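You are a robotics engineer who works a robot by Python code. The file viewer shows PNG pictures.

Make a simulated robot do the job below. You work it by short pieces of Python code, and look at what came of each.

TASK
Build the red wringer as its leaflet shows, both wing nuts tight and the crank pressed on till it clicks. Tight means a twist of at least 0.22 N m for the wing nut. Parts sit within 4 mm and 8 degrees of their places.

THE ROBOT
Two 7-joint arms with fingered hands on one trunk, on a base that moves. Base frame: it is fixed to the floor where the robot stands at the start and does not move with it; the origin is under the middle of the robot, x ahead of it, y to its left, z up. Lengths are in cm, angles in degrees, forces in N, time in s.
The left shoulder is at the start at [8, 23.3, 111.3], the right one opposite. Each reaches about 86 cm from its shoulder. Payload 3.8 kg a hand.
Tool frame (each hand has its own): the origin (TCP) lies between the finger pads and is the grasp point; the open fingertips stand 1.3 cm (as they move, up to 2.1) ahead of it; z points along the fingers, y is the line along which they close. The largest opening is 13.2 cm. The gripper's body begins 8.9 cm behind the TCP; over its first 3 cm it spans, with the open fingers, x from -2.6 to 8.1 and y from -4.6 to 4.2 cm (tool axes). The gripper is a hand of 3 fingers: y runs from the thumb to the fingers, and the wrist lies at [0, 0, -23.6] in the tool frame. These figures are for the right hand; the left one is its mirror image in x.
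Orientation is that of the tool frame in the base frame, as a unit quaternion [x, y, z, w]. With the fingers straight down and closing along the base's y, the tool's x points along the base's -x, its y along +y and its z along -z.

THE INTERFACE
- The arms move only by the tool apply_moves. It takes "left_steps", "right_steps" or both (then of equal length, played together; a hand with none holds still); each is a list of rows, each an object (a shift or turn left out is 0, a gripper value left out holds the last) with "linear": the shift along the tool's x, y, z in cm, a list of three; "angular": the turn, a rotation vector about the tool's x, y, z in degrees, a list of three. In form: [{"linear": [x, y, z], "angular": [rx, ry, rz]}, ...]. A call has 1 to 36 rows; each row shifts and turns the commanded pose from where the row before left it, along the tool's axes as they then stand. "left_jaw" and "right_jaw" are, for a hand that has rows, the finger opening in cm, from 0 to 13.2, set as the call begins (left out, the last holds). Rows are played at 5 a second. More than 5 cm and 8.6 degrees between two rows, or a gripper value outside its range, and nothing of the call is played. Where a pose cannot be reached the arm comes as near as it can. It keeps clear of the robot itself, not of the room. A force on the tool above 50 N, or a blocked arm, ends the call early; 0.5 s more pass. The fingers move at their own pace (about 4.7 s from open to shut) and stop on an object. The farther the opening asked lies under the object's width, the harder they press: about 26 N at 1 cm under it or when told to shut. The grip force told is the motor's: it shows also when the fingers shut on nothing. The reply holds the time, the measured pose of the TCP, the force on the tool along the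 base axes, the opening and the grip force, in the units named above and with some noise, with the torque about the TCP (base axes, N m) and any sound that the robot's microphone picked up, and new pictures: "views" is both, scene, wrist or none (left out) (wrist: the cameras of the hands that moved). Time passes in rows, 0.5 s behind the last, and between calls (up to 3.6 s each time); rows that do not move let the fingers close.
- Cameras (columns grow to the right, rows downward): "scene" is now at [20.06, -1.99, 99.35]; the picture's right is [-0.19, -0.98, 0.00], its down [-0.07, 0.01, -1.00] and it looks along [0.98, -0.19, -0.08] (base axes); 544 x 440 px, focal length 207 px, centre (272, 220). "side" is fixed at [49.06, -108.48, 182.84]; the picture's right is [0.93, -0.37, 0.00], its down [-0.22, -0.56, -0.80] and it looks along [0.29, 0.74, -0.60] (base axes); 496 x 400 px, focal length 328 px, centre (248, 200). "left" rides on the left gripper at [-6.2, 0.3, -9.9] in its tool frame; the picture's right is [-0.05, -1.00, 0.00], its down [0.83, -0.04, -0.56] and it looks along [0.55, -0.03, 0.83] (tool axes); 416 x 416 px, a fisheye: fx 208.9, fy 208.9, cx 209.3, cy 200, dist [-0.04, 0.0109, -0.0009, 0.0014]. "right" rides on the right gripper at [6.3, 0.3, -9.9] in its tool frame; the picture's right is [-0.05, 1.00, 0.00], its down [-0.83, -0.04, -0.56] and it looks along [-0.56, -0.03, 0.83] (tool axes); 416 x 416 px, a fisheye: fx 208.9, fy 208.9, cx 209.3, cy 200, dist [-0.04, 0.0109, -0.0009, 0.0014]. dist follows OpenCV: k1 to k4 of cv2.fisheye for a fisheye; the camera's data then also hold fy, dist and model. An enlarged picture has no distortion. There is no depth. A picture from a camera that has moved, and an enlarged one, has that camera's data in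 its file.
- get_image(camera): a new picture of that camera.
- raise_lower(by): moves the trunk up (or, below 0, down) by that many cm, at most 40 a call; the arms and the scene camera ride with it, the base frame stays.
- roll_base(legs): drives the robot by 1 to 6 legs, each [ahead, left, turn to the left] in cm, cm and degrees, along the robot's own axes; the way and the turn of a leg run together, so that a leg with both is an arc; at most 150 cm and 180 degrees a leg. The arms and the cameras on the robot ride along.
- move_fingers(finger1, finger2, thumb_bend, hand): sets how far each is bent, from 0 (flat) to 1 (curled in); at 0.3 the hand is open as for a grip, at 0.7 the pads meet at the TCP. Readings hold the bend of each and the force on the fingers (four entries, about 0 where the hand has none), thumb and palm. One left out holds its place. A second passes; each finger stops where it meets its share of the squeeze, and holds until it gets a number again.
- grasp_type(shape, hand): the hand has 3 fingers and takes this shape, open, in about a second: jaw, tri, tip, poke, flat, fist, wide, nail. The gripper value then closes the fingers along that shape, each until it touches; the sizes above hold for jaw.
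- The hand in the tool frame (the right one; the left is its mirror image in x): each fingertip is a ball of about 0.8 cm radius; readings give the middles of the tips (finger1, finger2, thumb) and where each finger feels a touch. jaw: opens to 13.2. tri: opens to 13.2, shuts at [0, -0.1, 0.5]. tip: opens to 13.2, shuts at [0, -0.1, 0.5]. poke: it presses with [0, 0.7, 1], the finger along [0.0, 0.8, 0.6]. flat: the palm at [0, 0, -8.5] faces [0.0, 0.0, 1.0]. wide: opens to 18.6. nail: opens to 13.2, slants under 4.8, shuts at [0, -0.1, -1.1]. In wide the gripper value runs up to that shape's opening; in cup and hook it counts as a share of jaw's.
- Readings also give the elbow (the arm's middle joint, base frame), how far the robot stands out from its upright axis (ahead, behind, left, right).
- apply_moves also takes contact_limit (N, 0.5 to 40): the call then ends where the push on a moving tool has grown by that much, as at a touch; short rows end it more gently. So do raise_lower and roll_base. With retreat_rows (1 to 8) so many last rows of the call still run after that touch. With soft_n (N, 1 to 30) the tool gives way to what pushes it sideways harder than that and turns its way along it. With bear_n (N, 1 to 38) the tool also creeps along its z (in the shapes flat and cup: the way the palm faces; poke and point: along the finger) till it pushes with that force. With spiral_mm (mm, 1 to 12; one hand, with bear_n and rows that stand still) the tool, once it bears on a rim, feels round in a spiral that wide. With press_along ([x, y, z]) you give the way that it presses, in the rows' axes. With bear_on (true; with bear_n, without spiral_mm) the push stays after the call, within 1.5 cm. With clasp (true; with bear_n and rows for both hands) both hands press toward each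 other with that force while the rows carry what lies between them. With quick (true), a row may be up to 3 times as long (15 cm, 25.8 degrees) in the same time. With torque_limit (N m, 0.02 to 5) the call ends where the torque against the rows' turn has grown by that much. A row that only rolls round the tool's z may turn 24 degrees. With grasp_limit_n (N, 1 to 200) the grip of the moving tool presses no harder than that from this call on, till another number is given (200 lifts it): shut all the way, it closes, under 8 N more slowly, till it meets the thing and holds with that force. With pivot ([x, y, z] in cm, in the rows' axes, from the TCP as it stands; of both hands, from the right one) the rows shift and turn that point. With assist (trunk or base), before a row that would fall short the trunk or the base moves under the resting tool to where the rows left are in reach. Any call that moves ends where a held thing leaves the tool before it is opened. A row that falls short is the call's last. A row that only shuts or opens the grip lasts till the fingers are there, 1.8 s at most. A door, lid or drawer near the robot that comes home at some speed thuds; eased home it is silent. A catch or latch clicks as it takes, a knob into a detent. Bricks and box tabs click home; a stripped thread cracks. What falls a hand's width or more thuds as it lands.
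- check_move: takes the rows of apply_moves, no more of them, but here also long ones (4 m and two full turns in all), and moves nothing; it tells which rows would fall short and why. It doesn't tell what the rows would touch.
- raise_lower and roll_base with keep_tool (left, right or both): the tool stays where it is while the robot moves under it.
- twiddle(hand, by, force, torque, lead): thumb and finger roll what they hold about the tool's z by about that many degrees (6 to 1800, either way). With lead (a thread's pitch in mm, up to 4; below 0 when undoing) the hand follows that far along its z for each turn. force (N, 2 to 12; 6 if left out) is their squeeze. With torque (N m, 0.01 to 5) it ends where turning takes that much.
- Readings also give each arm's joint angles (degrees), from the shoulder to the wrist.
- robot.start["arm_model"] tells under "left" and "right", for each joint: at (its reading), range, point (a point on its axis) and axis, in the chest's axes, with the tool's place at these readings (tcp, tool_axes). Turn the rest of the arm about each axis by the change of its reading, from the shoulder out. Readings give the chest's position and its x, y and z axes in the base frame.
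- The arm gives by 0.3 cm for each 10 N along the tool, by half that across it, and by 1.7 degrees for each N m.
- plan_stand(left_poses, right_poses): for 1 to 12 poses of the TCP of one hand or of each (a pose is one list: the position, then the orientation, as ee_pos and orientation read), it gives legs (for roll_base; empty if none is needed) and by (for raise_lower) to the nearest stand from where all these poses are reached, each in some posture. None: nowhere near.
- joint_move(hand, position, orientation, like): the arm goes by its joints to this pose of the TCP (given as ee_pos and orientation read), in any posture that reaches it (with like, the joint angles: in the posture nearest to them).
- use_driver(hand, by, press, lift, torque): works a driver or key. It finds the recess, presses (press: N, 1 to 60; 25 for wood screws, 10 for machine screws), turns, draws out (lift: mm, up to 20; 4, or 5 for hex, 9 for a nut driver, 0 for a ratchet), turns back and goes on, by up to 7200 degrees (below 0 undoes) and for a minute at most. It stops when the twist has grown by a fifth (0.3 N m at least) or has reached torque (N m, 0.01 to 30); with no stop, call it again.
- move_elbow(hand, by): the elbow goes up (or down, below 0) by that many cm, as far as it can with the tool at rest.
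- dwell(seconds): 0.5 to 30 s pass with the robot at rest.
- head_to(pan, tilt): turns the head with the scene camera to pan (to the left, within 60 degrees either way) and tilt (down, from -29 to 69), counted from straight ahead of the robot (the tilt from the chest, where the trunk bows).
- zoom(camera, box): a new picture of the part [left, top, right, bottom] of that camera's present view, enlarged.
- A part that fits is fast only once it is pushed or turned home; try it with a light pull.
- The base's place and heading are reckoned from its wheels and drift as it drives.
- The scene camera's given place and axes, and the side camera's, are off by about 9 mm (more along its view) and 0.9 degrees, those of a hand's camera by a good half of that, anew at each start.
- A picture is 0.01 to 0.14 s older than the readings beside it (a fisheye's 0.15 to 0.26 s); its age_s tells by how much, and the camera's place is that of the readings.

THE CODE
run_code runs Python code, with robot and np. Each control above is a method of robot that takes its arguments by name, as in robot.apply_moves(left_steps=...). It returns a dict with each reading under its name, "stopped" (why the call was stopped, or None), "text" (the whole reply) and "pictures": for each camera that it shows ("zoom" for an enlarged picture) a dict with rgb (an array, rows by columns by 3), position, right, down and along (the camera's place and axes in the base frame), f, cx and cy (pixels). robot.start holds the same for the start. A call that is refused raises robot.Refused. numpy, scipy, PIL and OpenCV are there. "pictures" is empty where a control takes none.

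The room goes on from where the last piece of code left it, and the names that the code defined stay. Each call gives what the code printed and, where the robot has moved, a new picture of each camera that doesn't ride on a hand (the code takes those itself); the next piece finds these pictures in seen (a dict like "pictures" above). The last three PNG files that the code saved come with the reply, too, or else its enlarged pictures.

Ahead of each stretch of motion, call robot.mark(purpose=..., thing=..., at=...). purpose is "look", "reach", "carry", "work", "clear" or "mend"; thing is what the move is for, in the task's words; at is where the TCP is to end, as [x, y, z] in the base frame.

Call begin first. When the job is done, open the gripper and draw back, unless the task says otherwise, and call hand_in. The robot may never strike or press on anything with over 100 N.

Request:
begin()

```text
The code runs in /workdir/runs/start0.
time: 0.0
left_ee_pos: [43.91, -3.55, 98.78]
left_orientation: [0.0, 1.0, 0.0, 0.0]
left_force: [-0.3, -0.5, -0.1]
left_torque: [0.02, 0.01, -0.02]
left_grip_width: 13.18
left_grip_force: 0.1
left_shape: jaw
left_bend: [0.3, 0.3, 0.3]
left_finger forces: [0.0, 0.1, 0.1, 0.1, 0.1, 0.0]
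left_fingertips: [[-1.2, 7.34, 0.5], [1.19, 7.34, 0.53], [0.02, -7.47, 0.36]]
left_joint angles: [133.5, 39.1, -83.7, 95.6, -67.9, 85.8, -6.1]
left_elbow: [37.94, 25.7, 123.26]
right_ee_pos: [32.91, -29.17, 114.25]
right_orientation: [0.001, 1.0, -0.001, -0.001]
right_force: [0.5, -0.2, 0.2]
right_torque: [0.02, 0.0, -0.02]
right_grip_width: 13.19
right_grip_force: 0.0
right_shape: jaw
right_bend: [0.3, 0.3, 0.3]
right_finger forces: [0.0, 0.1, 0.0, 0.0, 0.1, 0.0]
right_fingertips: [[1.16, 7.42, 0.52], [-1.23, 7.37, 0.49], [0.01, -7.5, 0.41]]
right_joint angles: [34.4, 134.5, 22.0, 112.0, -38.1, 97.3, 130.7]
right_elbow: [9.62, -46.9, 131.42]
trunk travel left (down, up): [-39.6, 8.5]
robot x, y, heading: [-0.15, 0.05, 0.2]
stands out: [52.5, 28.0, 31.8, 54.8]
chest position: [3.5, 0.05, 109.65]
chest axes: [[0.9115, 0.0, -0.4112], [0.0, 1.0, 0.0], [0.4112, 0.0, 0.9115]]
head pan, tilt: [-11.0, 4.4]
at 0 s; pictures: scene, side
```

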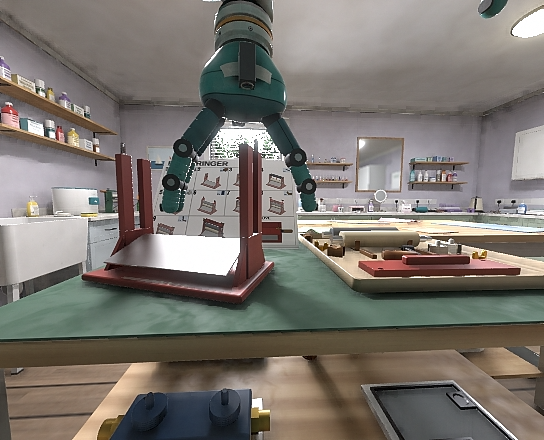

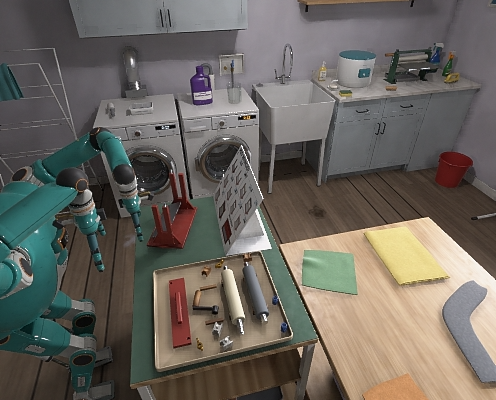

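```python
import numpy as np, cv2, json
from PIL import Image
print(robot.start.keys())
print(robot.start['arm_model'])
def save(p,name,scale=1):
    im=Image.fromarray(np.asarray(p['rgb']).astype(np.uint8))
    if scale!=1: im=im.resize((int(im.width*scale),int(im.height*scale)),Image.LANCZOS)
    im.save(name)
r=robot.zoom(camera='side',box=[140,240,310,385]); save(r['pictures']['zoom'],'a.png'); print(r['text']); print({k:v for k,v in r['pictures']['zoom'].items() if k!='rgb'}, r['pictures']['zoom']['rgb'].shape)
r=robot.zoom(camera='scene',box=[150,140,310,260]); save(r['pictures']['zoom'],'b.png')
r=robot.zoom(camera='side',box=[130,135,280,265]); save(r['pictures']['zoom'],'c.png')
```

```text
dict_keys(['stopped', 'text', 'time', 'left_ee_pos', 'left_orientation', 'left_force', 'left_torque', 'left_grip_width', 'left_grip_force', 'left_shape', 'left_bend', 'left_finger forces', 'left_fingertips', 'left_joint angles', 'left_elbow', 'right_ee_pos', 'right_orientation', 'right_force', 'right_torque', 'right_grip_width', 'right_grip_force', 'right_shape', 'right_bend', 'right_finger forces', 'right_fingertips', 'right_joint angles', 'right_elbow', 'trunk travel left (down, up)', 'robot x, y, heading', 'stands out', 'chest position', 'chest axes', 'head pan, tilt', 'pictures', 'arm_model'])
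{'left': {'at': [133.54, 39.09, -83.7, 95.57, -67.91, 85.8, -6.1], 'range': [[-66.0, 170.0], [-23.0, 147.0], [-147.0, 147.0], [2.0, 144.0], [-164.0, 164.0], [-115.0, 115.0], [-172.0, 172.0]], 'point': [[2.0, 17.39, 0.0], [3.48, 23.27, 3.29], [9.98, 24.89, 10.26], [25.74, 25.77, 26.67], [28.98, 16.54, 28.59], [31.55, -3.53, 28.13], [33.81, -3.53, 23.11]], 'axis': [[0.0, -0.9553, -0.2955], [-0.6888, -0.2142, 0.6926], [-0.6726, -0.1675, -0.7208], [0.7143, 0.1074, -0.6915], [-0.127, 0.9916, 0.0228], [0.9063, 0.1067, 0.409], [-0.4113, 0.0001, 0.9115]], 'slides': [False, False, False, False, False, False, False], 'tcp': [41.27, -3.53, 6.58], 'tool_axes': [[-0.9115, -0.0004, -0.4113], [-0.0003, 1.0, -0.0003], [0.4113, -0.0001, -0.9115]]}, 'right': {'at': [34.38, 134.53, 21.98, 111.97, -38.1, 97.33, 130.7], 'range': [[-66.0, 170.0], [-23.0, 147.0], [-147.0, 147.0], [2.0, 144.0], [-164.0, 164.0], [-115.0, 115.0], [-172.0, 172.0]], 'point': [[2.0, -17.39, 0.0], [3.15, -24.19, 0.34], [0.64, -31.31, 6.38], [-3.5, -46.75, 22.58], [2.45, -42.17, 29.14], [15.26, -29.08, 37.77], [17.52, -29.08, 32.76]], 'axis': [[0.0, -0.9553, 0.2955], [-0.8254, -0.1669, -0.5394], [-0.2593, -0.7366, 0.6246], [-0.774, 0.5453, 0.3217], [0.6327, 0.6466, 0.4261], [-0.5941, 0.7582, -0.2685], [0.412, 0.0001, -0.9112]], 'slides': [False, False, False, False, False, False, False], 'tcp': [24.99, -29.08, 16.23], 'tool_axes': [[-0.9112, 0.0001, -0.412], [0.0001, 1.0, 0.0002], [0.412, 0.0001, -0.9112]]}}
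2.76 times; it has an f, cx and cy of its own
{'position': array([  49.06, -108.48,  182.84]), 'right': array([ 0.929 , -0.3701,  0.    ]), 'down': array([-0.2234, -0.5608, -0.7972]), 'along': array([ 0.295 ,  0.7406, -0.6037]), 'f': 903.7, 'cx': 311.4, 'cy': -110.3, 'age_s': 0.048} (400, 496, 3)
at 0 s; pictures: a.png, b.png, c.png
```

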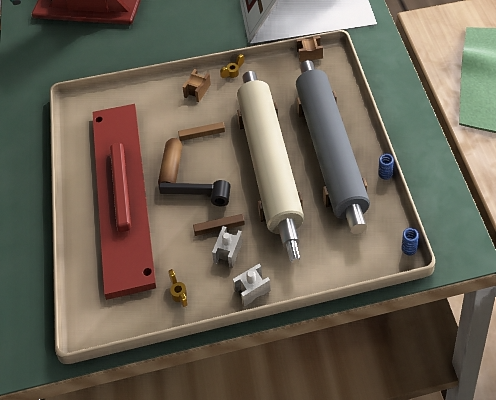

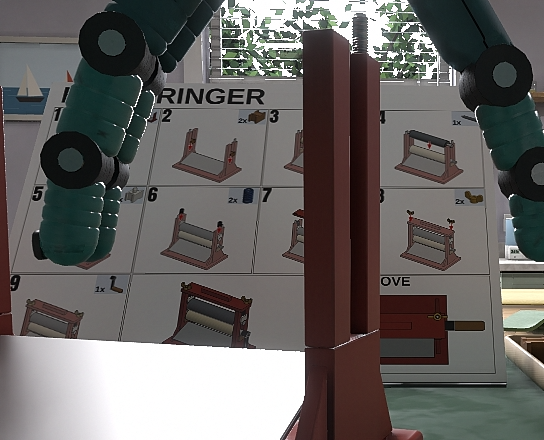

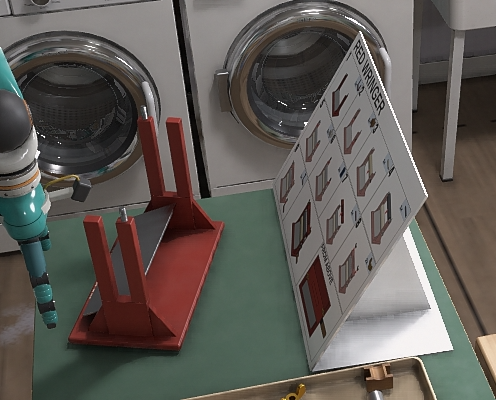

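```python
r=robot.get_image(camera='left'); pl=r['pictures']['left']; save(pl,'a.png',2); print({k:v for k,v in pl.items() if k!='rgb'})
r=robot.get_image(camera='right'); pr=r['pictures']['right']; save(pr,'b.png',2); print({k:v for k,v in pr.items() if k!='rgb'})
r=robot.zoom(camera='side',box=[200,140,280,260]); save(r['pictures']['zoom'],'c.png',2)
print({k:v for k,v in robot.start['pictures']['scene'].items() if k!='rgb'})
```

```text
{'position': array([ 50.05,  -3.25, 108.65]), 'right': array([ 5.080e-02, -9.987e-01,  8.000e-04]), 'down': array([-0.8311, -0.0419,  0.5545]), 'along': array([-0.5537, -0.0289, -0.8322]), 'f': 208.9, 'cx': 209.3, 'cy': 200.0, 'fy': 208.9, 'dist': array([-0.04  ,  0.0109, -0.0009,  0.0014]), 'model': 'fisheye', 'age_s': 0.198}
{'position': array([ 26.51, -28.81, 123.97]), 'right': array([ 0.0524,  0.9986, -0.0011]), 'down': array([ 0.8309, -0.043 ,  0.5548]), 'along': array([ 0.5541, -0.0299, -0.8319]), 'f': 208.9, 'cx': 209.3, 'cy': 200.0, 'fy': 208.9, 'dist': array([-0.04  ,  0.0109, -0.0009,  0.0014]), 'model': 'fisheye', 'age_s': 0.23}
{'position': array([20.06, -1.99, 99.35]), 'right': array([-0.1912, -0.9816,  0.    ]), 'down': array([-0.0748,  0.0146, -0.9971]), 'along': array([ 0.9787, -0.1906, -0.0762]), 'f': 207.4, 'cx': 272.0, 'cy': 220.0, 'age_s': 0.015}
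at 0 s; pictures: a.png, b.png, c.png
```

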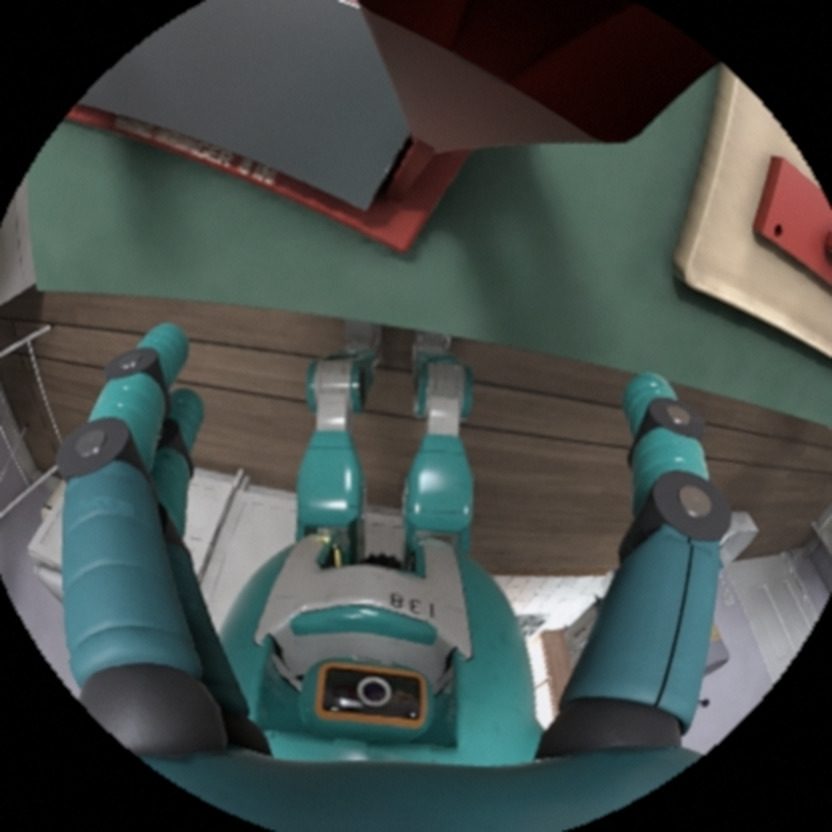

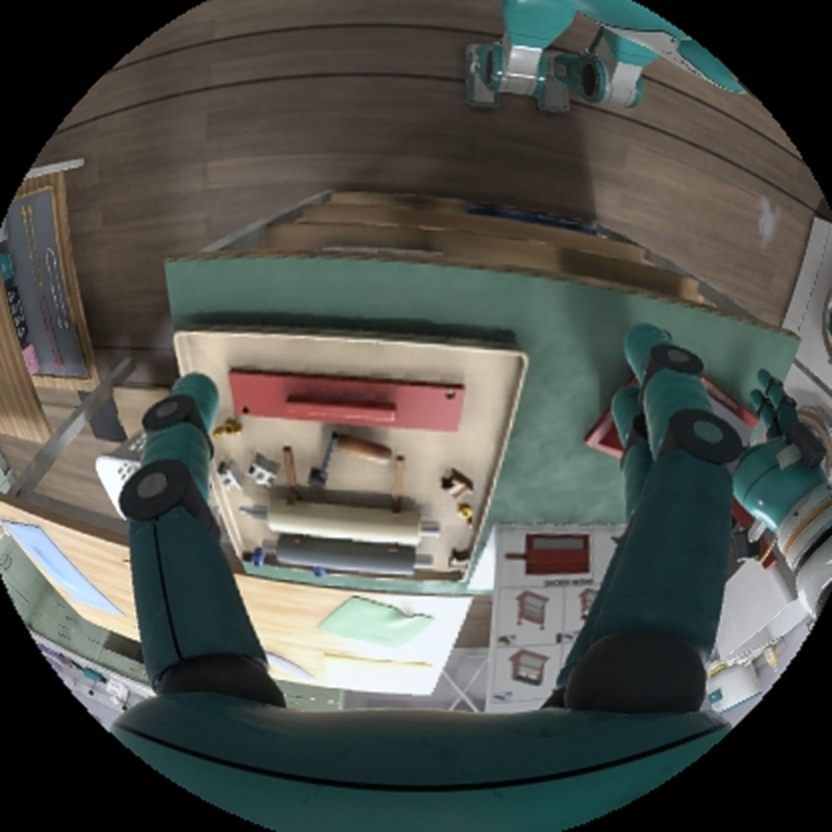

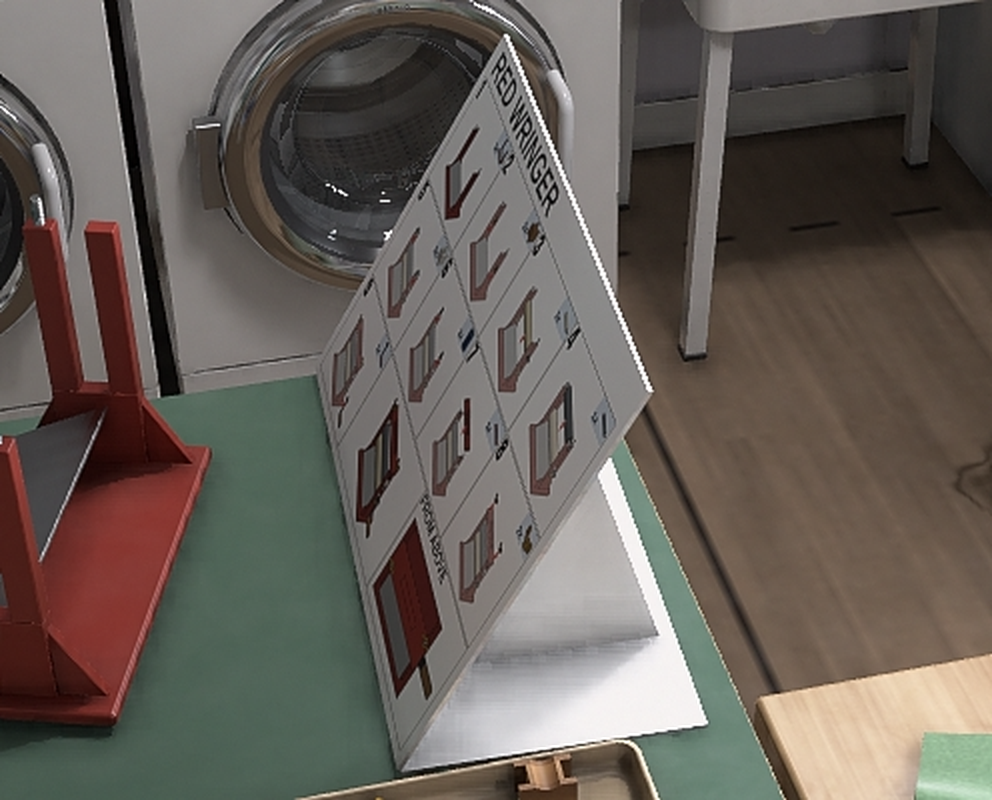

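```python
def zm(cam,box,name=None,scale=1):
    r=robot.zoom(camera=cam,box=box); p=r['pictures']['zoom']
    if name: save(p,name,scale)
    return p
p1=zm('scene',[185,165,245,225],'a.png',2)
p2=zm('scene',[255,165,305,225],'b.png',2)
p3=zm('scene',[150,205,300,255],'c.png',2)
print(p1['f'],p2['f'],p3['f'])
```

```text
1520.8 1520.8 752.1
at 0 s; pictures: a.png, b.png, c.png
```

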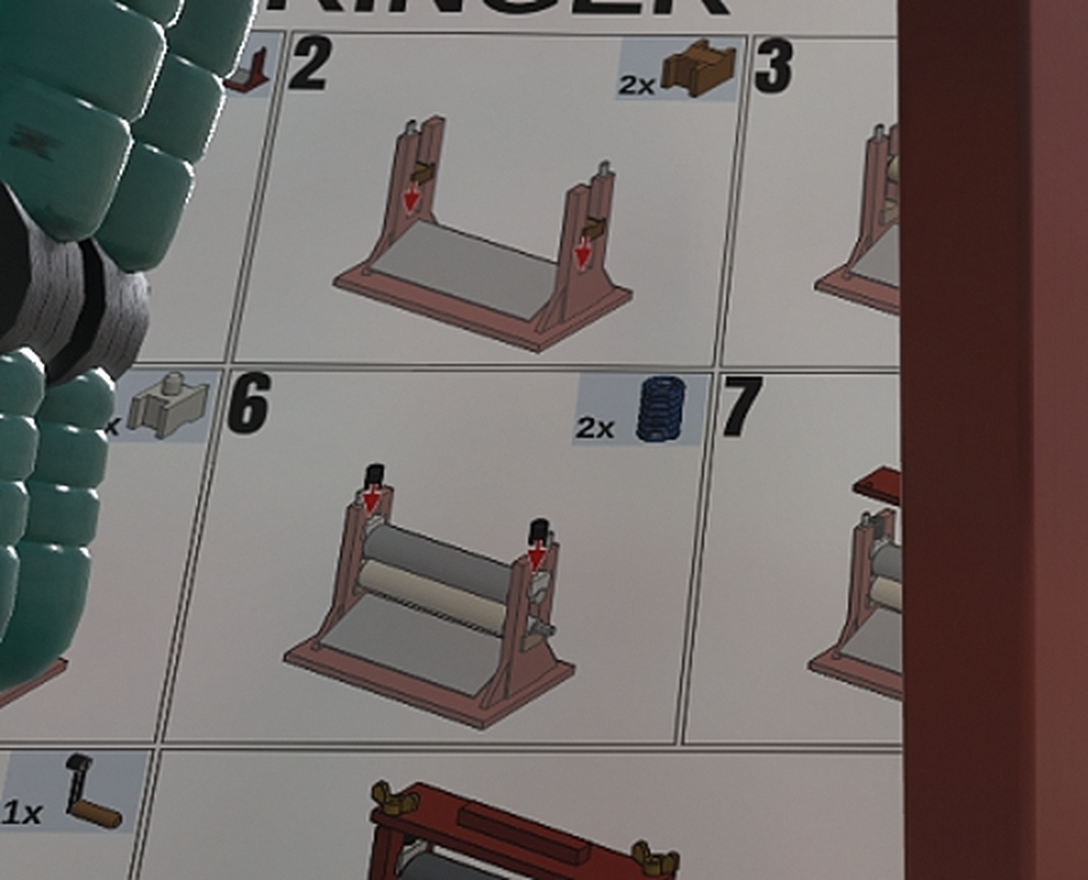

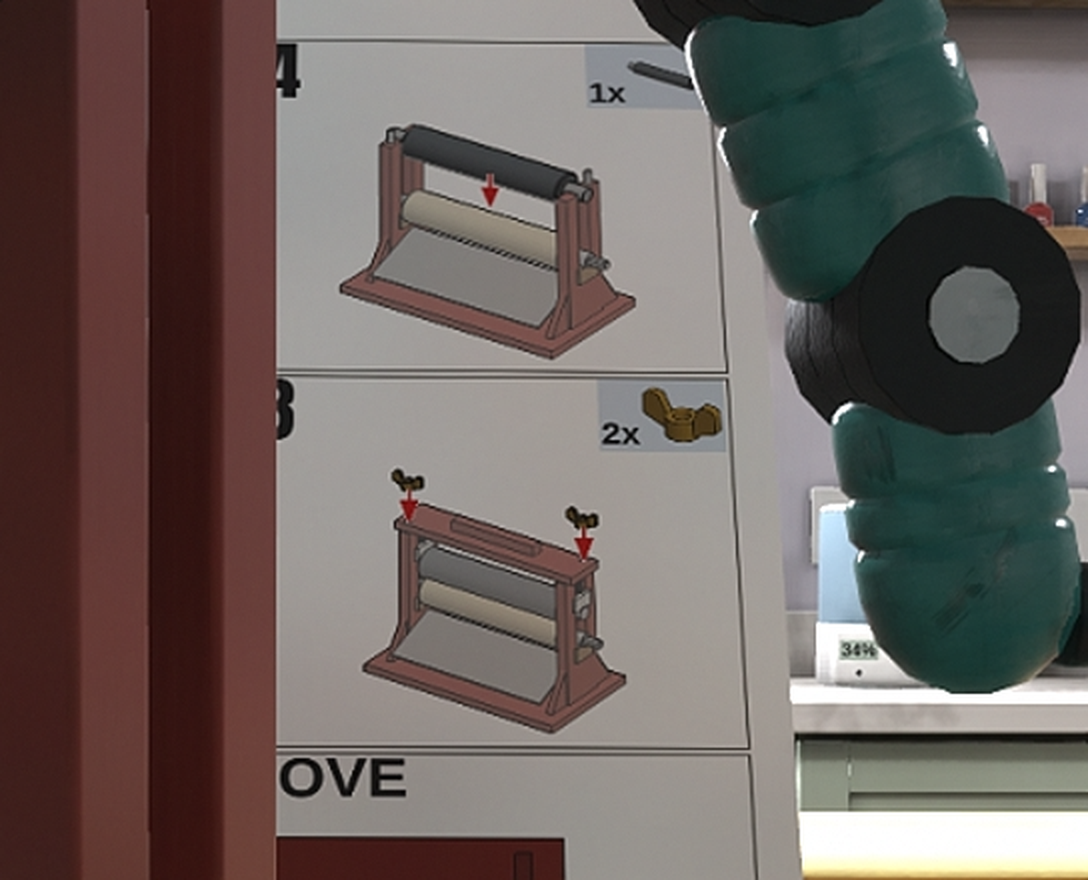

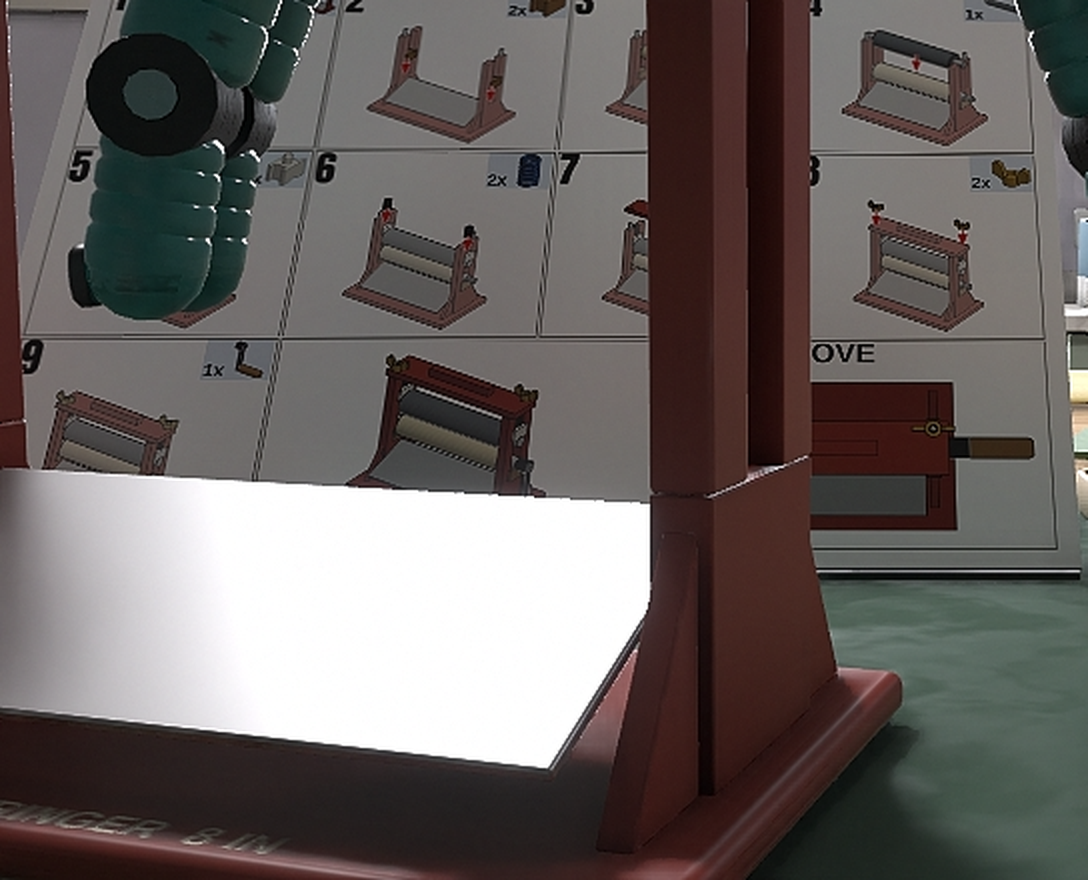

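```python
S1=zm('side',[190,245,272,311],'a.png',2)
S2=zm('side',[180,295,262,361],'b.png',2)
S3=zm('side',[220,280,302,346],'c.png',2)
for p in (S1,S2,S3): print(p['f'],p['cx'],p['cy'])
```

```text
1981.5 350.8 -271.8
1981.5 411.3 -574.2
1981.5 169.4 -483.5
at 0 s; pictures: a.png, b.png, c.png
```

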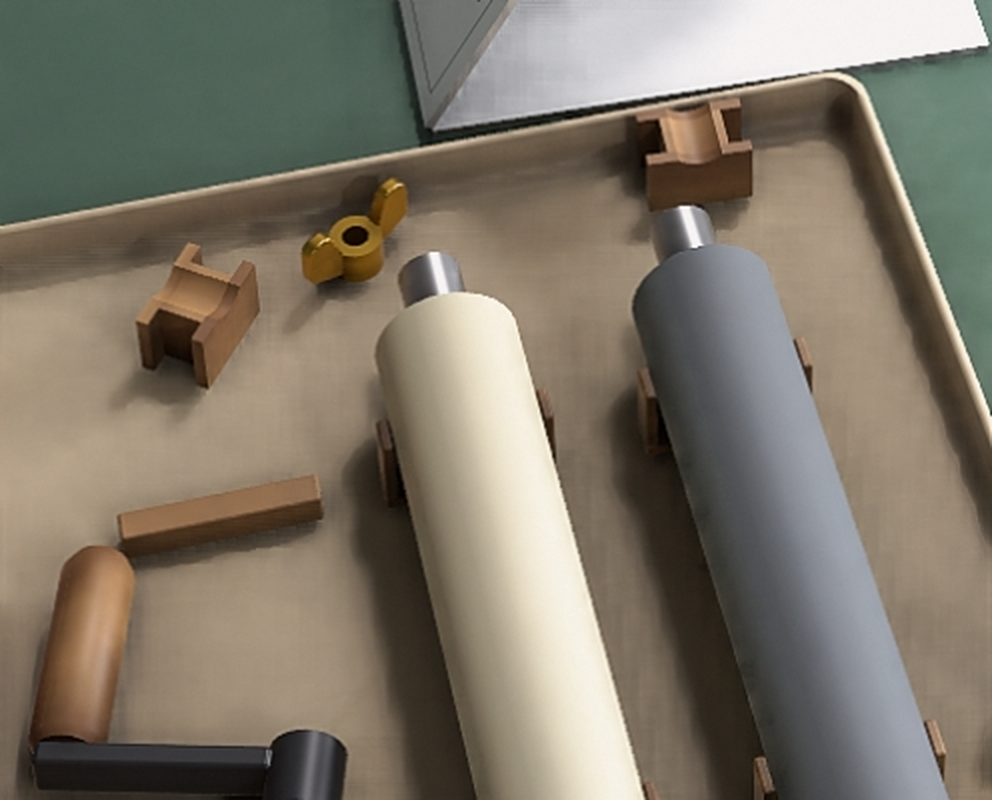

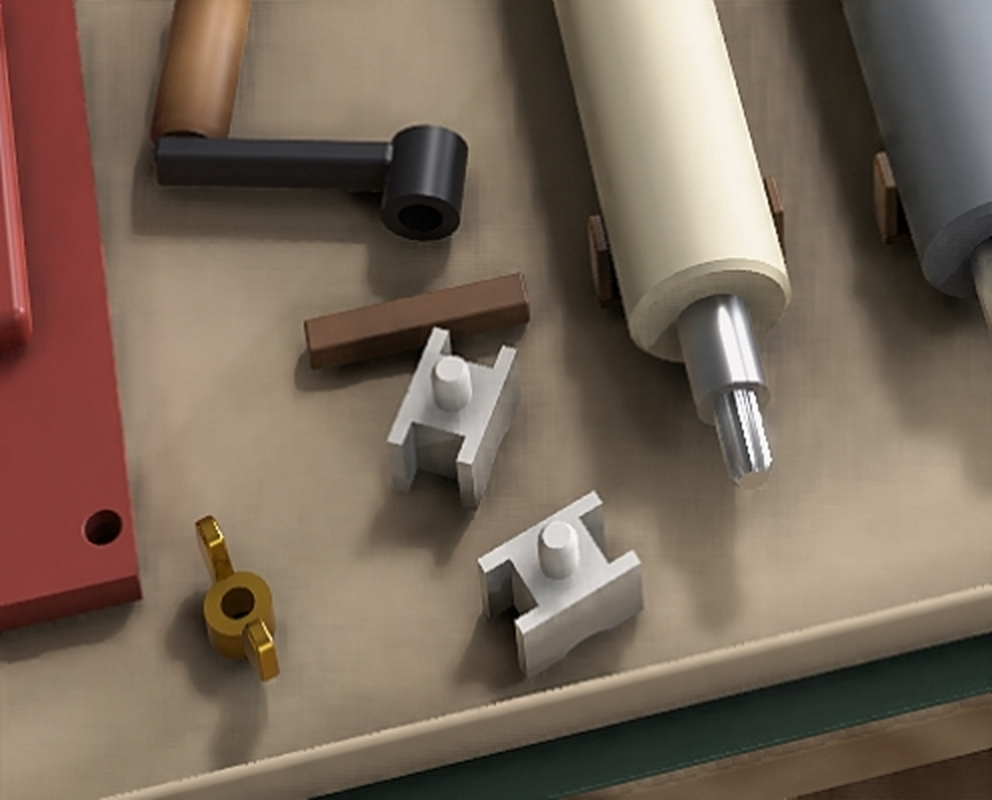

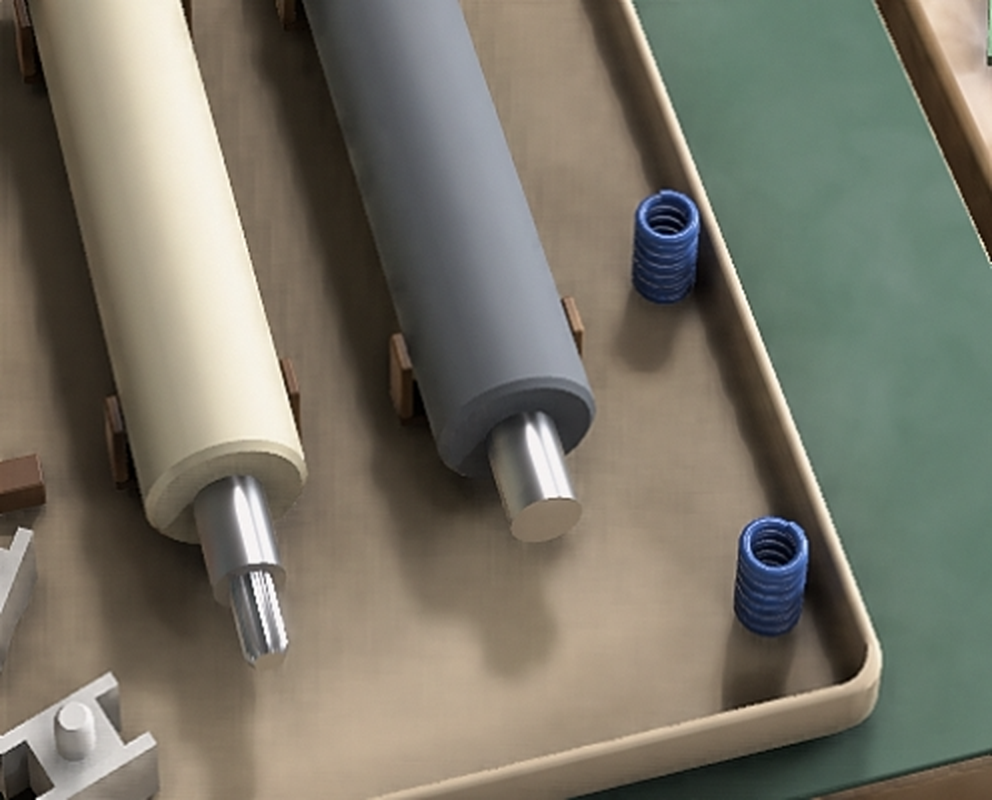

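```python
import pickle, os
from scipy.spatial.transform import Rotation as Rot
from PIL import ImageDraw
DB={}
last={k:v for k,v in robot.start.items() if k not in('pictures',)}
def Z(name,cam,box):
    r=robot.zoom(camera=cam,box=[float(b) for b in box]); p=dict(r['pictures']['zoom']); p['cam']=cam; p['state']={k:v for k,v in last.items() if k not in('pictures','text','arm_model')}
    DB[name]=p; return p
def show(p,name,scale=2,crop=None,grid=0,pts=None,segs=None,gamma=1.0):
    a=np.asarray(p['rgb']).astype(np.uint8)
    if gamma!=1: a=(255*(a/255.)**gamma).astype(np.uint8)
    im=Image.fromarray(a)
    x0=y0=0
    if crop: x0,y0=crop[:2]; im=im.crop(crop)
    im=im.resize((int(im.width*scale),int(im.height*scale)),Image.BICUBIC)
    d=ImageDraw.Draw(im)
    T=lambda u:((u[0]-x0)*scale,(u[1]-y0)*scale)
    if segs is not None:
        for s in segs:
            col=s[2] if len(s)>2 else (0,255,0)
            a_,b_=proj(p,s[0]),proj(p,s[1])
            if np.all(np.isfinite(a_)) and np.all(np.isfinite(b_)): d.line([T(a_),T(b_)],fill=col,width=1)
    if pts is not None:
        for q in pts:
            u=proj(p,q) if len(q)==3 else q
            if not np.all(np.isfinite(u)): continue
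            x,y=T(u); d.line([(x-6,y),(x+6,y)],fill=(255,0,255)); d.line([(x,y-6),(x,y+6)],fill=(255,0,255))
    if name: im.save(name)
    return im
def camRT(p):
    R=np.array([p['right'],p['down'],p['along']],float).T
    U,_,Vt=np.linalg.svd(R); return U@Vt,np.array(p['position'],float)
def proj(p,X):
    R,t=camRT(p); c=R.T@(np.array(X,float)-t)
    if p.get('model')=='fisheye':
        r=np.hypot(c[0],c[1]); th=np.arctan2(r,c[2]); k=p['dist']
        td=th*(1+k[0]*th**2+k[1]*th**4+k[2]*th**6+k[3]*th**8)
        return np.array([p['cx']+p['f']*td*c[0]/max(r,1e-9),p['cy']+p['f']*td*c[1]/max(r,1e-9)])
    if c[2]<0.3: return np.array([np.nan,np.nan])
    return np.array([p['cx']+p['f']*c[0]/c[2],p['cy']+p['f']*c[1]/c[2]])
def ray(p,u):
    R,t=camRT(p); d=R@np.array([(u[0]-p['cx'])/p['f'],(u[1]-p['cy'])/p['f'],1]); return t,d/np.linalg.norm(d)
def onz(p,u,z):
    t,d=ray(p,u); return t+d*(z-t[2])/d[2]
def tri(obs):
    A=np.zeros((3,3));b=np.zeros(3)
    for p,u in obs:
        t,d=ray(p,u); M=np.eye(3)-np.outer(d,d); A+=M;b+=M@t
    X=np.linalg.solve(A,b)
    return X,[float(np.linalg.norm(np.cross(X-ray(p,u)[0],ray(p,u)[1]))) for p,u in obs]
for n,p in (('S1',S1),('S2',S2),('S3',S3)): p=dict(p); p['cam']='side'; DB[n]=p
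show(Z('SF','side',[130,168,230,252]),'a.png',2)
show(Z('CF1','scene',[70,140,170,300]),'b.png',2,gamma=.7)
show(Z('CF2','scene',[200,130,300,310]),'c.png',2,gamma=.7)
np.set_printoptions(precision=3,suppress=True)
```

```text
at 0 s; pictures: a.png, b.png, c.png
```

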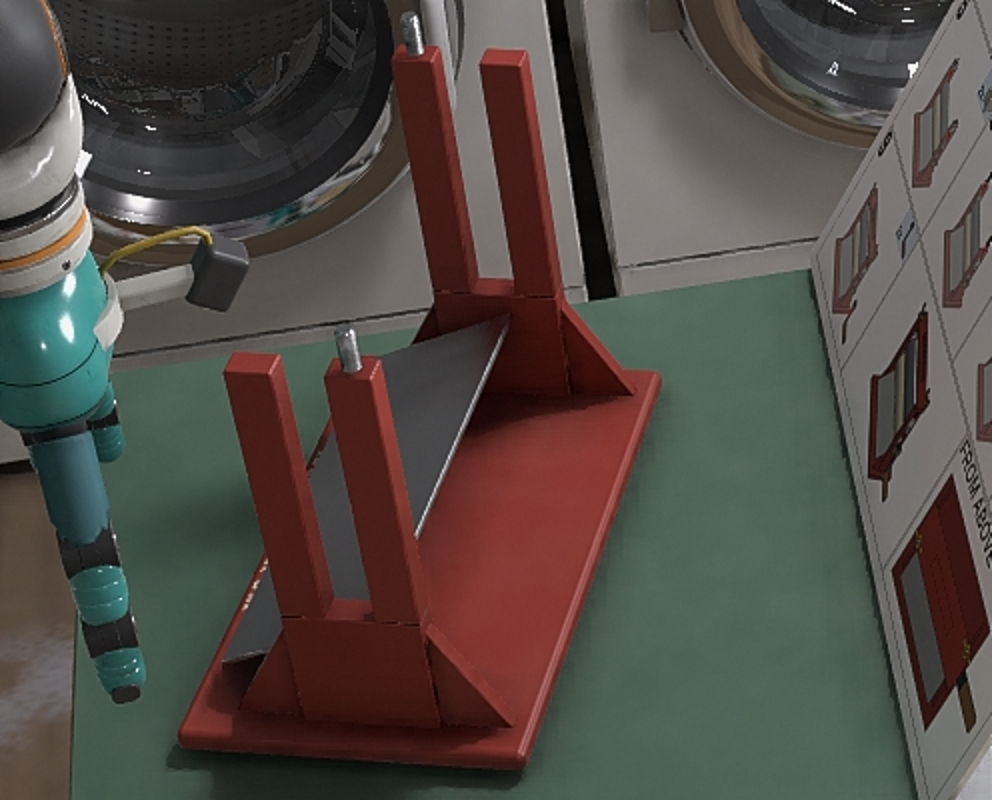

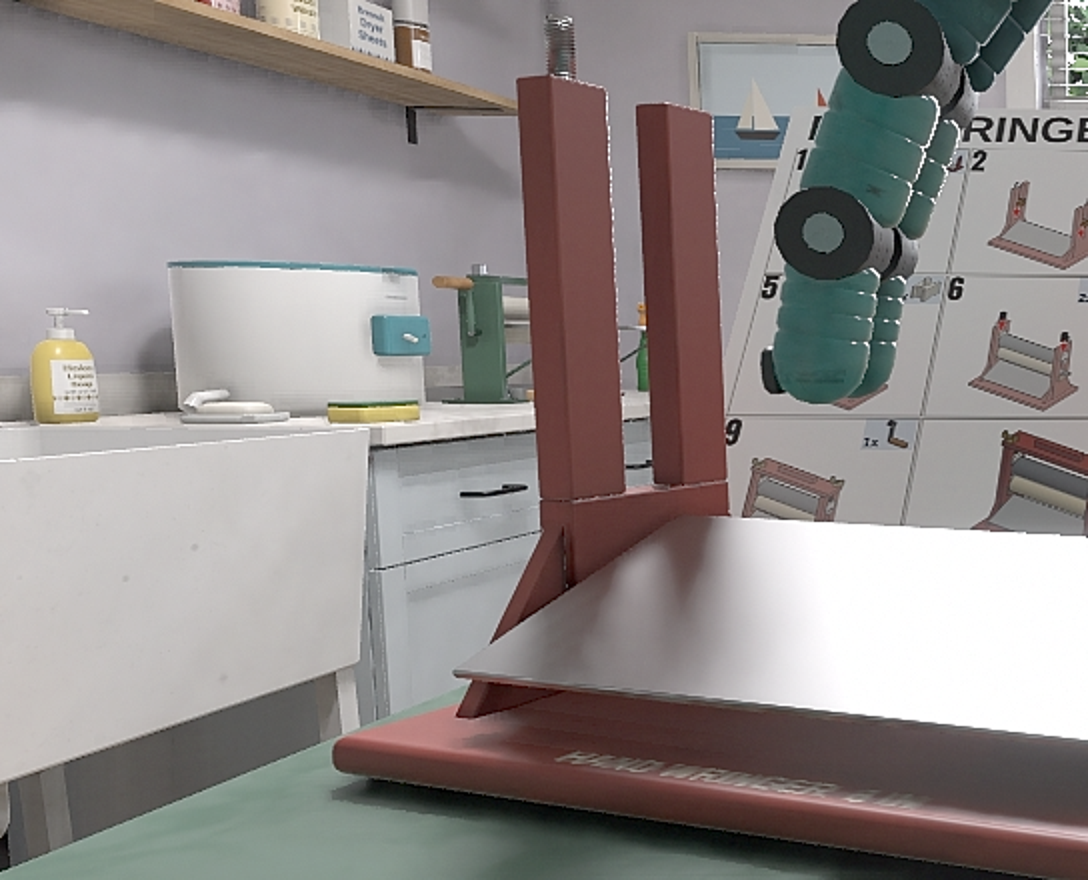

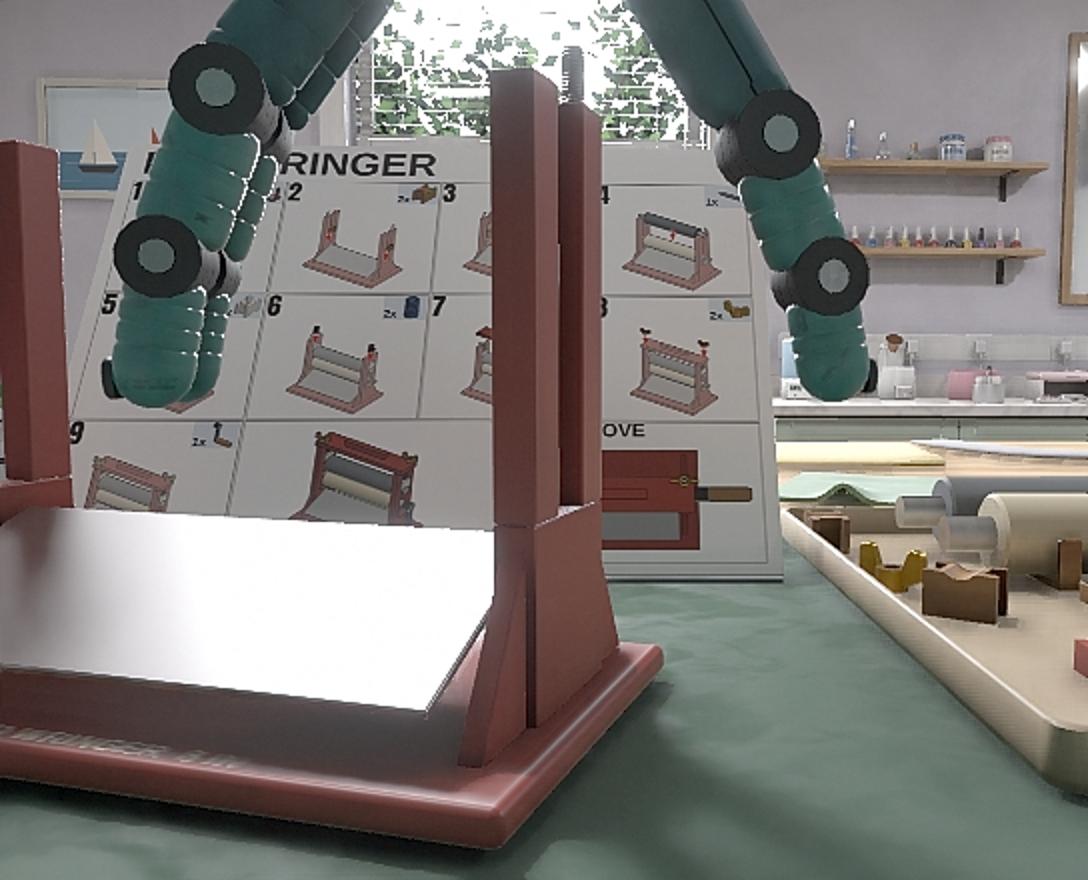

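```python
h=lambda x,y,s=2:(x/s,y/s)
SF,CF1,CF2=DB['SF'],DB['CF1'],DB['CF2']
pts={
'Lstud_top':[(SF,h(410,16)),(CF1,h(559,17))],
'Lstud_bot':[(SF,h(416,52)),(CF1,h(563,83))],
'Lback_top':[(SF,h(505,57)),(CF1,h(675,108))],
'Rstud_top':[(SF,h(345,332)),(CF2,h(572,48))],
'Rstud_bot':[(SF,h(352,366)),(CF2,h(572,108))],
'Rfront_top':[(SF,h(253,363)),(CF2,h(525,79))],
'base_FR':[(SF,h(178,737)),(CF2,h(497,812))],
'base_BR':[(SF,h(524,757)),(CF2,h(662,646))],
'block1_top':[(DB['S1'],h(198,292)),(CF2,h(964,568))],
'block2_top':[(DB['S1'],h(693,129)),(CF2,h(826,514))],
'nut1':[(DB['S1'],h(356,235)),(CF2,h(892,567))],
'thumb':[(SF,h(120,670)),(CF2,h(836,368))],
}
for k,v in pts.items(): print(k,*tri(v))
show(Z('CT1','scene',[295,215,425,300]),'a.png',2)
show(Z('CT2','scene',[400,215,544,300]),'b.png',2)
p=Z('RT0','right',[80,150,270,310]); show(p,'c.png',2.5); print({k:v for k,v in p.items() if k not in('rgb','state')})
```

```text
Lstud_top [ 62.252  16.001 109.129] [1.2131868020613166, 1.2131868020613137]
Lstud_bot [ 62.321  16.059 107.127] [1.1541377074854142, 1.154137707485396]
Lback_top [ 66.035  14.16  107.162] [1.1746983388110703, 1.1746983388110677]
Rstud_top [ 55.623  -6.715 109.254] [1.0161393333755835, 1.0161393333755706]
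Rstud_bot [ 55.706  -6.659 107.378] [0.8970989511256764, 0.8970989511256849]
Rfront_top [ 52.069  -4.803 107.247] [0.9278527069260842, 0.9278527069260665]
base_FR [46.113 -3.347 87.075] [0.6280663456571304, 0.6280663456571244]
base_BR [ 59.653 -10.525  87.433] [0.5541020701537895, 0.5541020701537889]
block1_top [ 65.083 -26.651  89.052] [0.4163978785185501, 0.41639787851854687]
block2_top [ 81.709 -25.907  89.182] [0.5426088608270729, 0.5426088608270648]
nut1 [ 70.511 -25.358  88.055] [0.4243432315421214, 0.4243432315421158]
thumb [ 44.828 -11.961  98.905] [0.4203022489215715, 0.4203022489215699]
{'position': array([ 26.51, -28.81, 123.97]), 'right': array([ 0.052,  0.999, -0.001]), 'down': array([ 0.831, -0.043,  0.555]), 'along': array([ 0.554, -0.03 , -0.832]), 'f': 354.8, 'cx': 296.0, 'cy': 133.0, 'age_s': 0.23, 'cam': 'right'}
at 0 s; pictures: a.png, b.png, c.png
```

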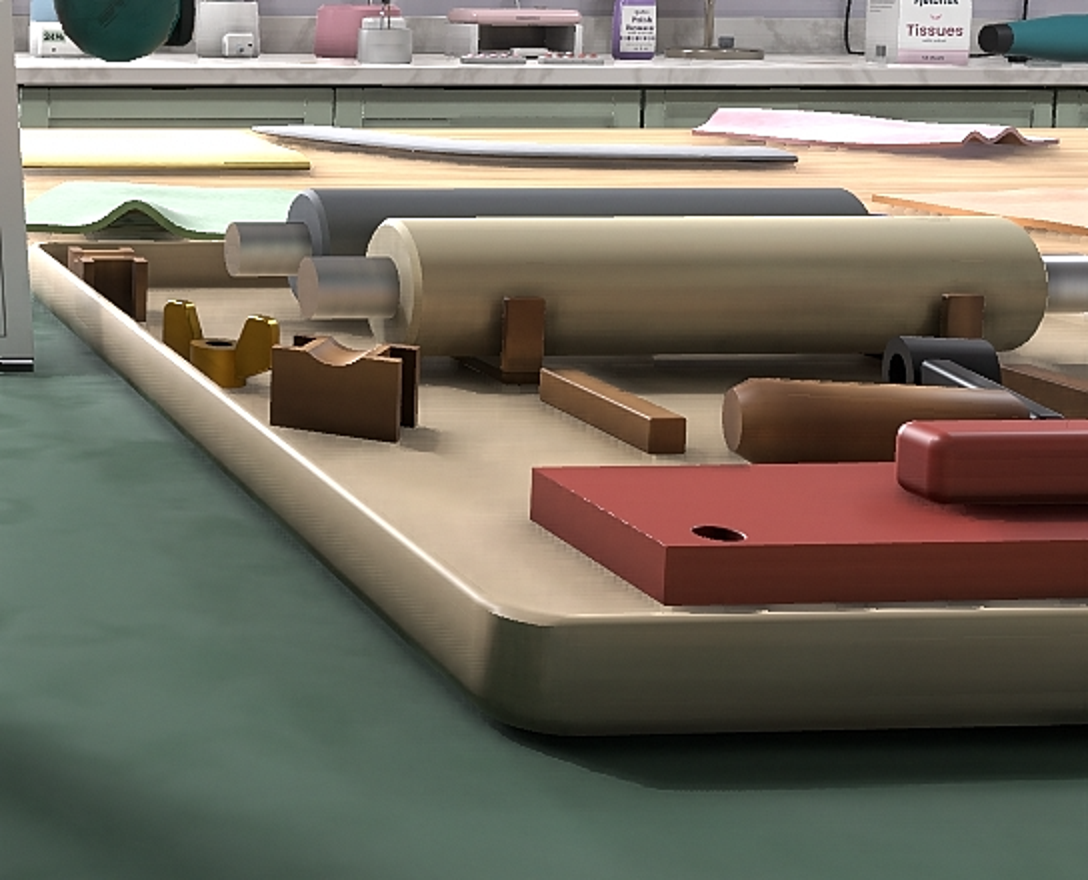

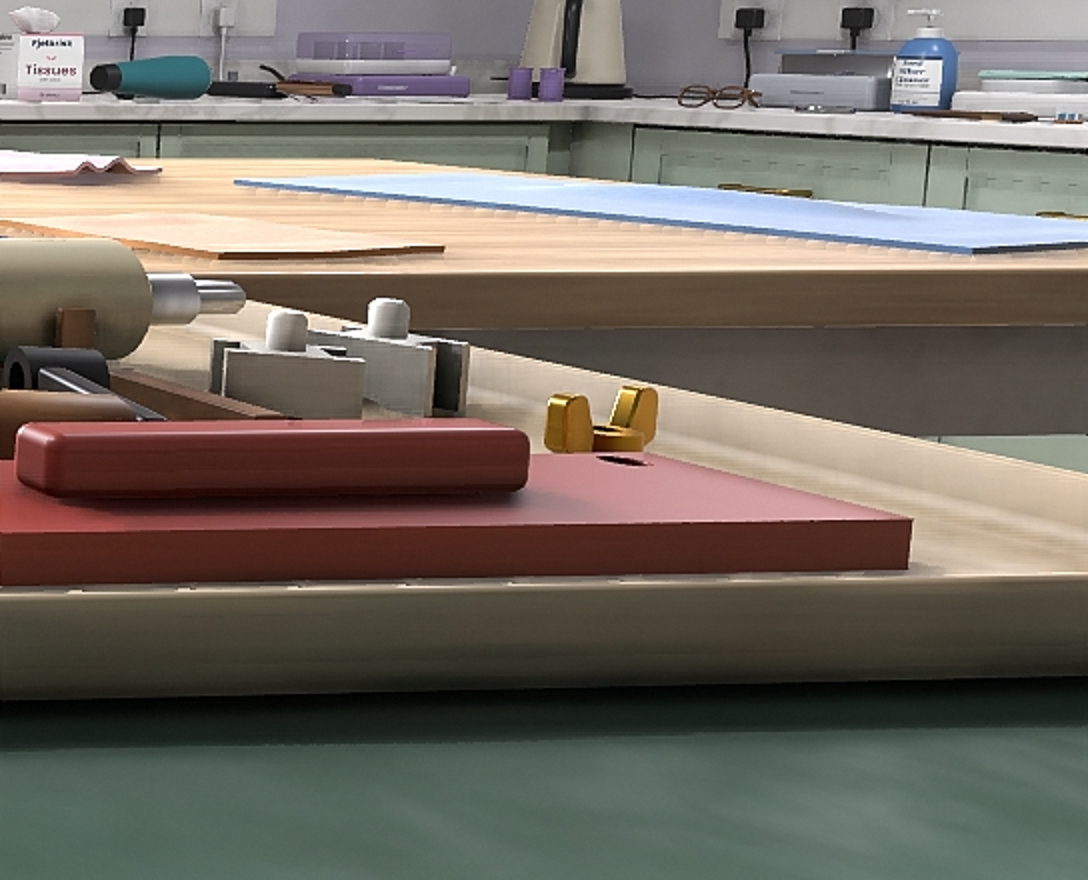

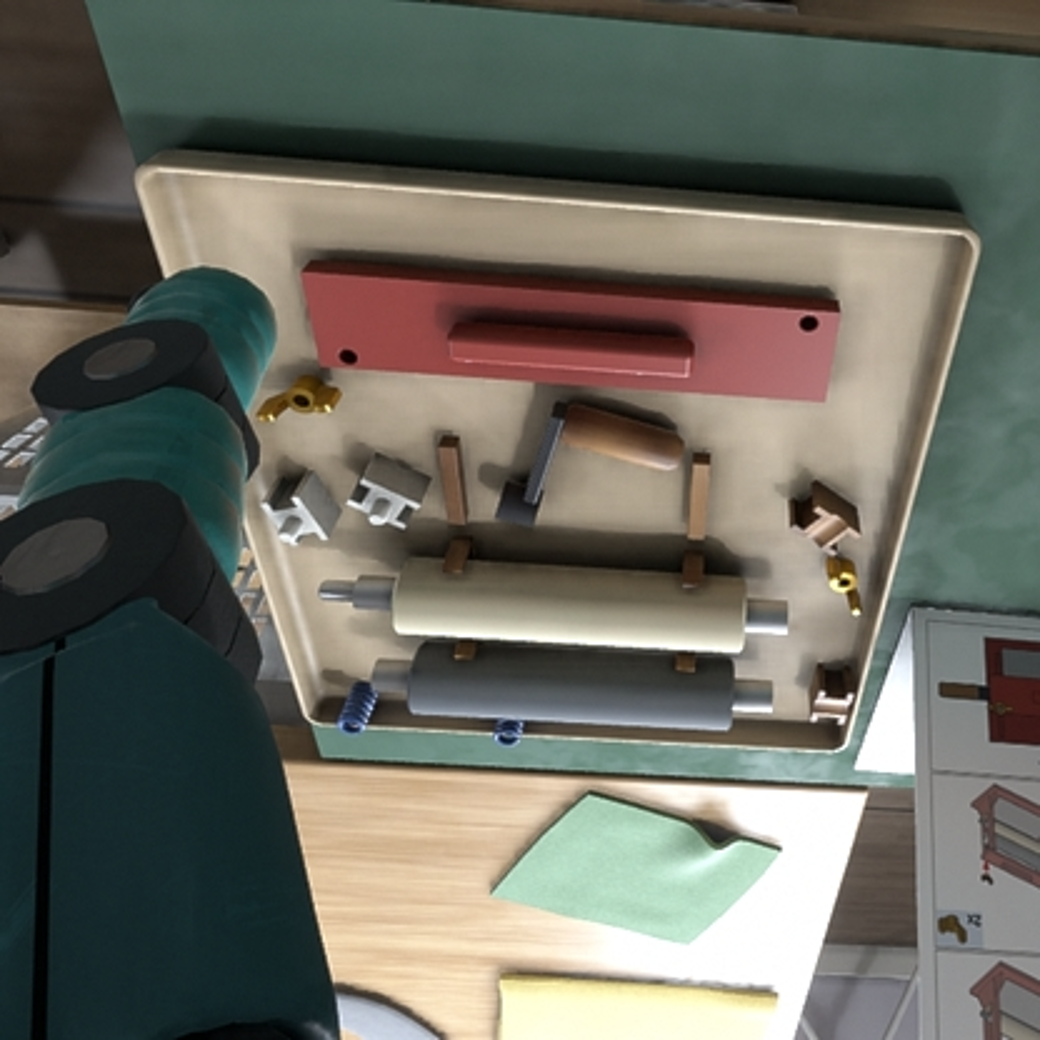

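```python
show(Z('RA','right',[195,222,265,292]),'a.png',2.5)
show(Z('RB','right',[95,180,165,250]),'b.png',2.5)
show(Z('RC','right',[200,160,270,230]),'c.png',2.5)
for n in 'RA','RB','RC': print({k:v for k,v in DB[n].items() if k not in('rgb','state')})
```

```text
{'position': array([ 26.51, -28.81, 123.97]), 'right': array([ 0.052,  0.999, -0.001]), 'down': array([ 0.831, -0.043,  0.555]), 'along': array([ 0.554, -0.03 , -0.832]), 'f': 1082.7, 'cx': 87.2, 'cy': -114.9, 'age_s': 0.23, 'cam': 'right'}
{'position': array([ 26.51, -28.81, 123.97]), 'right': array([ 0.052,  0.999, -0.001]), 'down': array([ 0.831, -0.043,  0.555]), 'along': array([ 0.554, -0.03 , -0.832]), 'f': 996.6, 'cx': 631.4, 'cy': 123.9, 'age_s': 0.23, 'cam': 'right'}
{'position': array([ 26.51, -28.81, 123.97]), 'right': array([ 0.052,  0.999, -0.001]), 'down': array([ 0.831, -0.043,  0.555]), 'along': array([ 0.554, -0.03 , -0.832]), 'f': 1189.4, 'cx': 53.7, 'cy': 238.2, 'age_s': 0.23, 'cam': 'right'}
at 0 s; pictures: a.png, b.png, c.png
```

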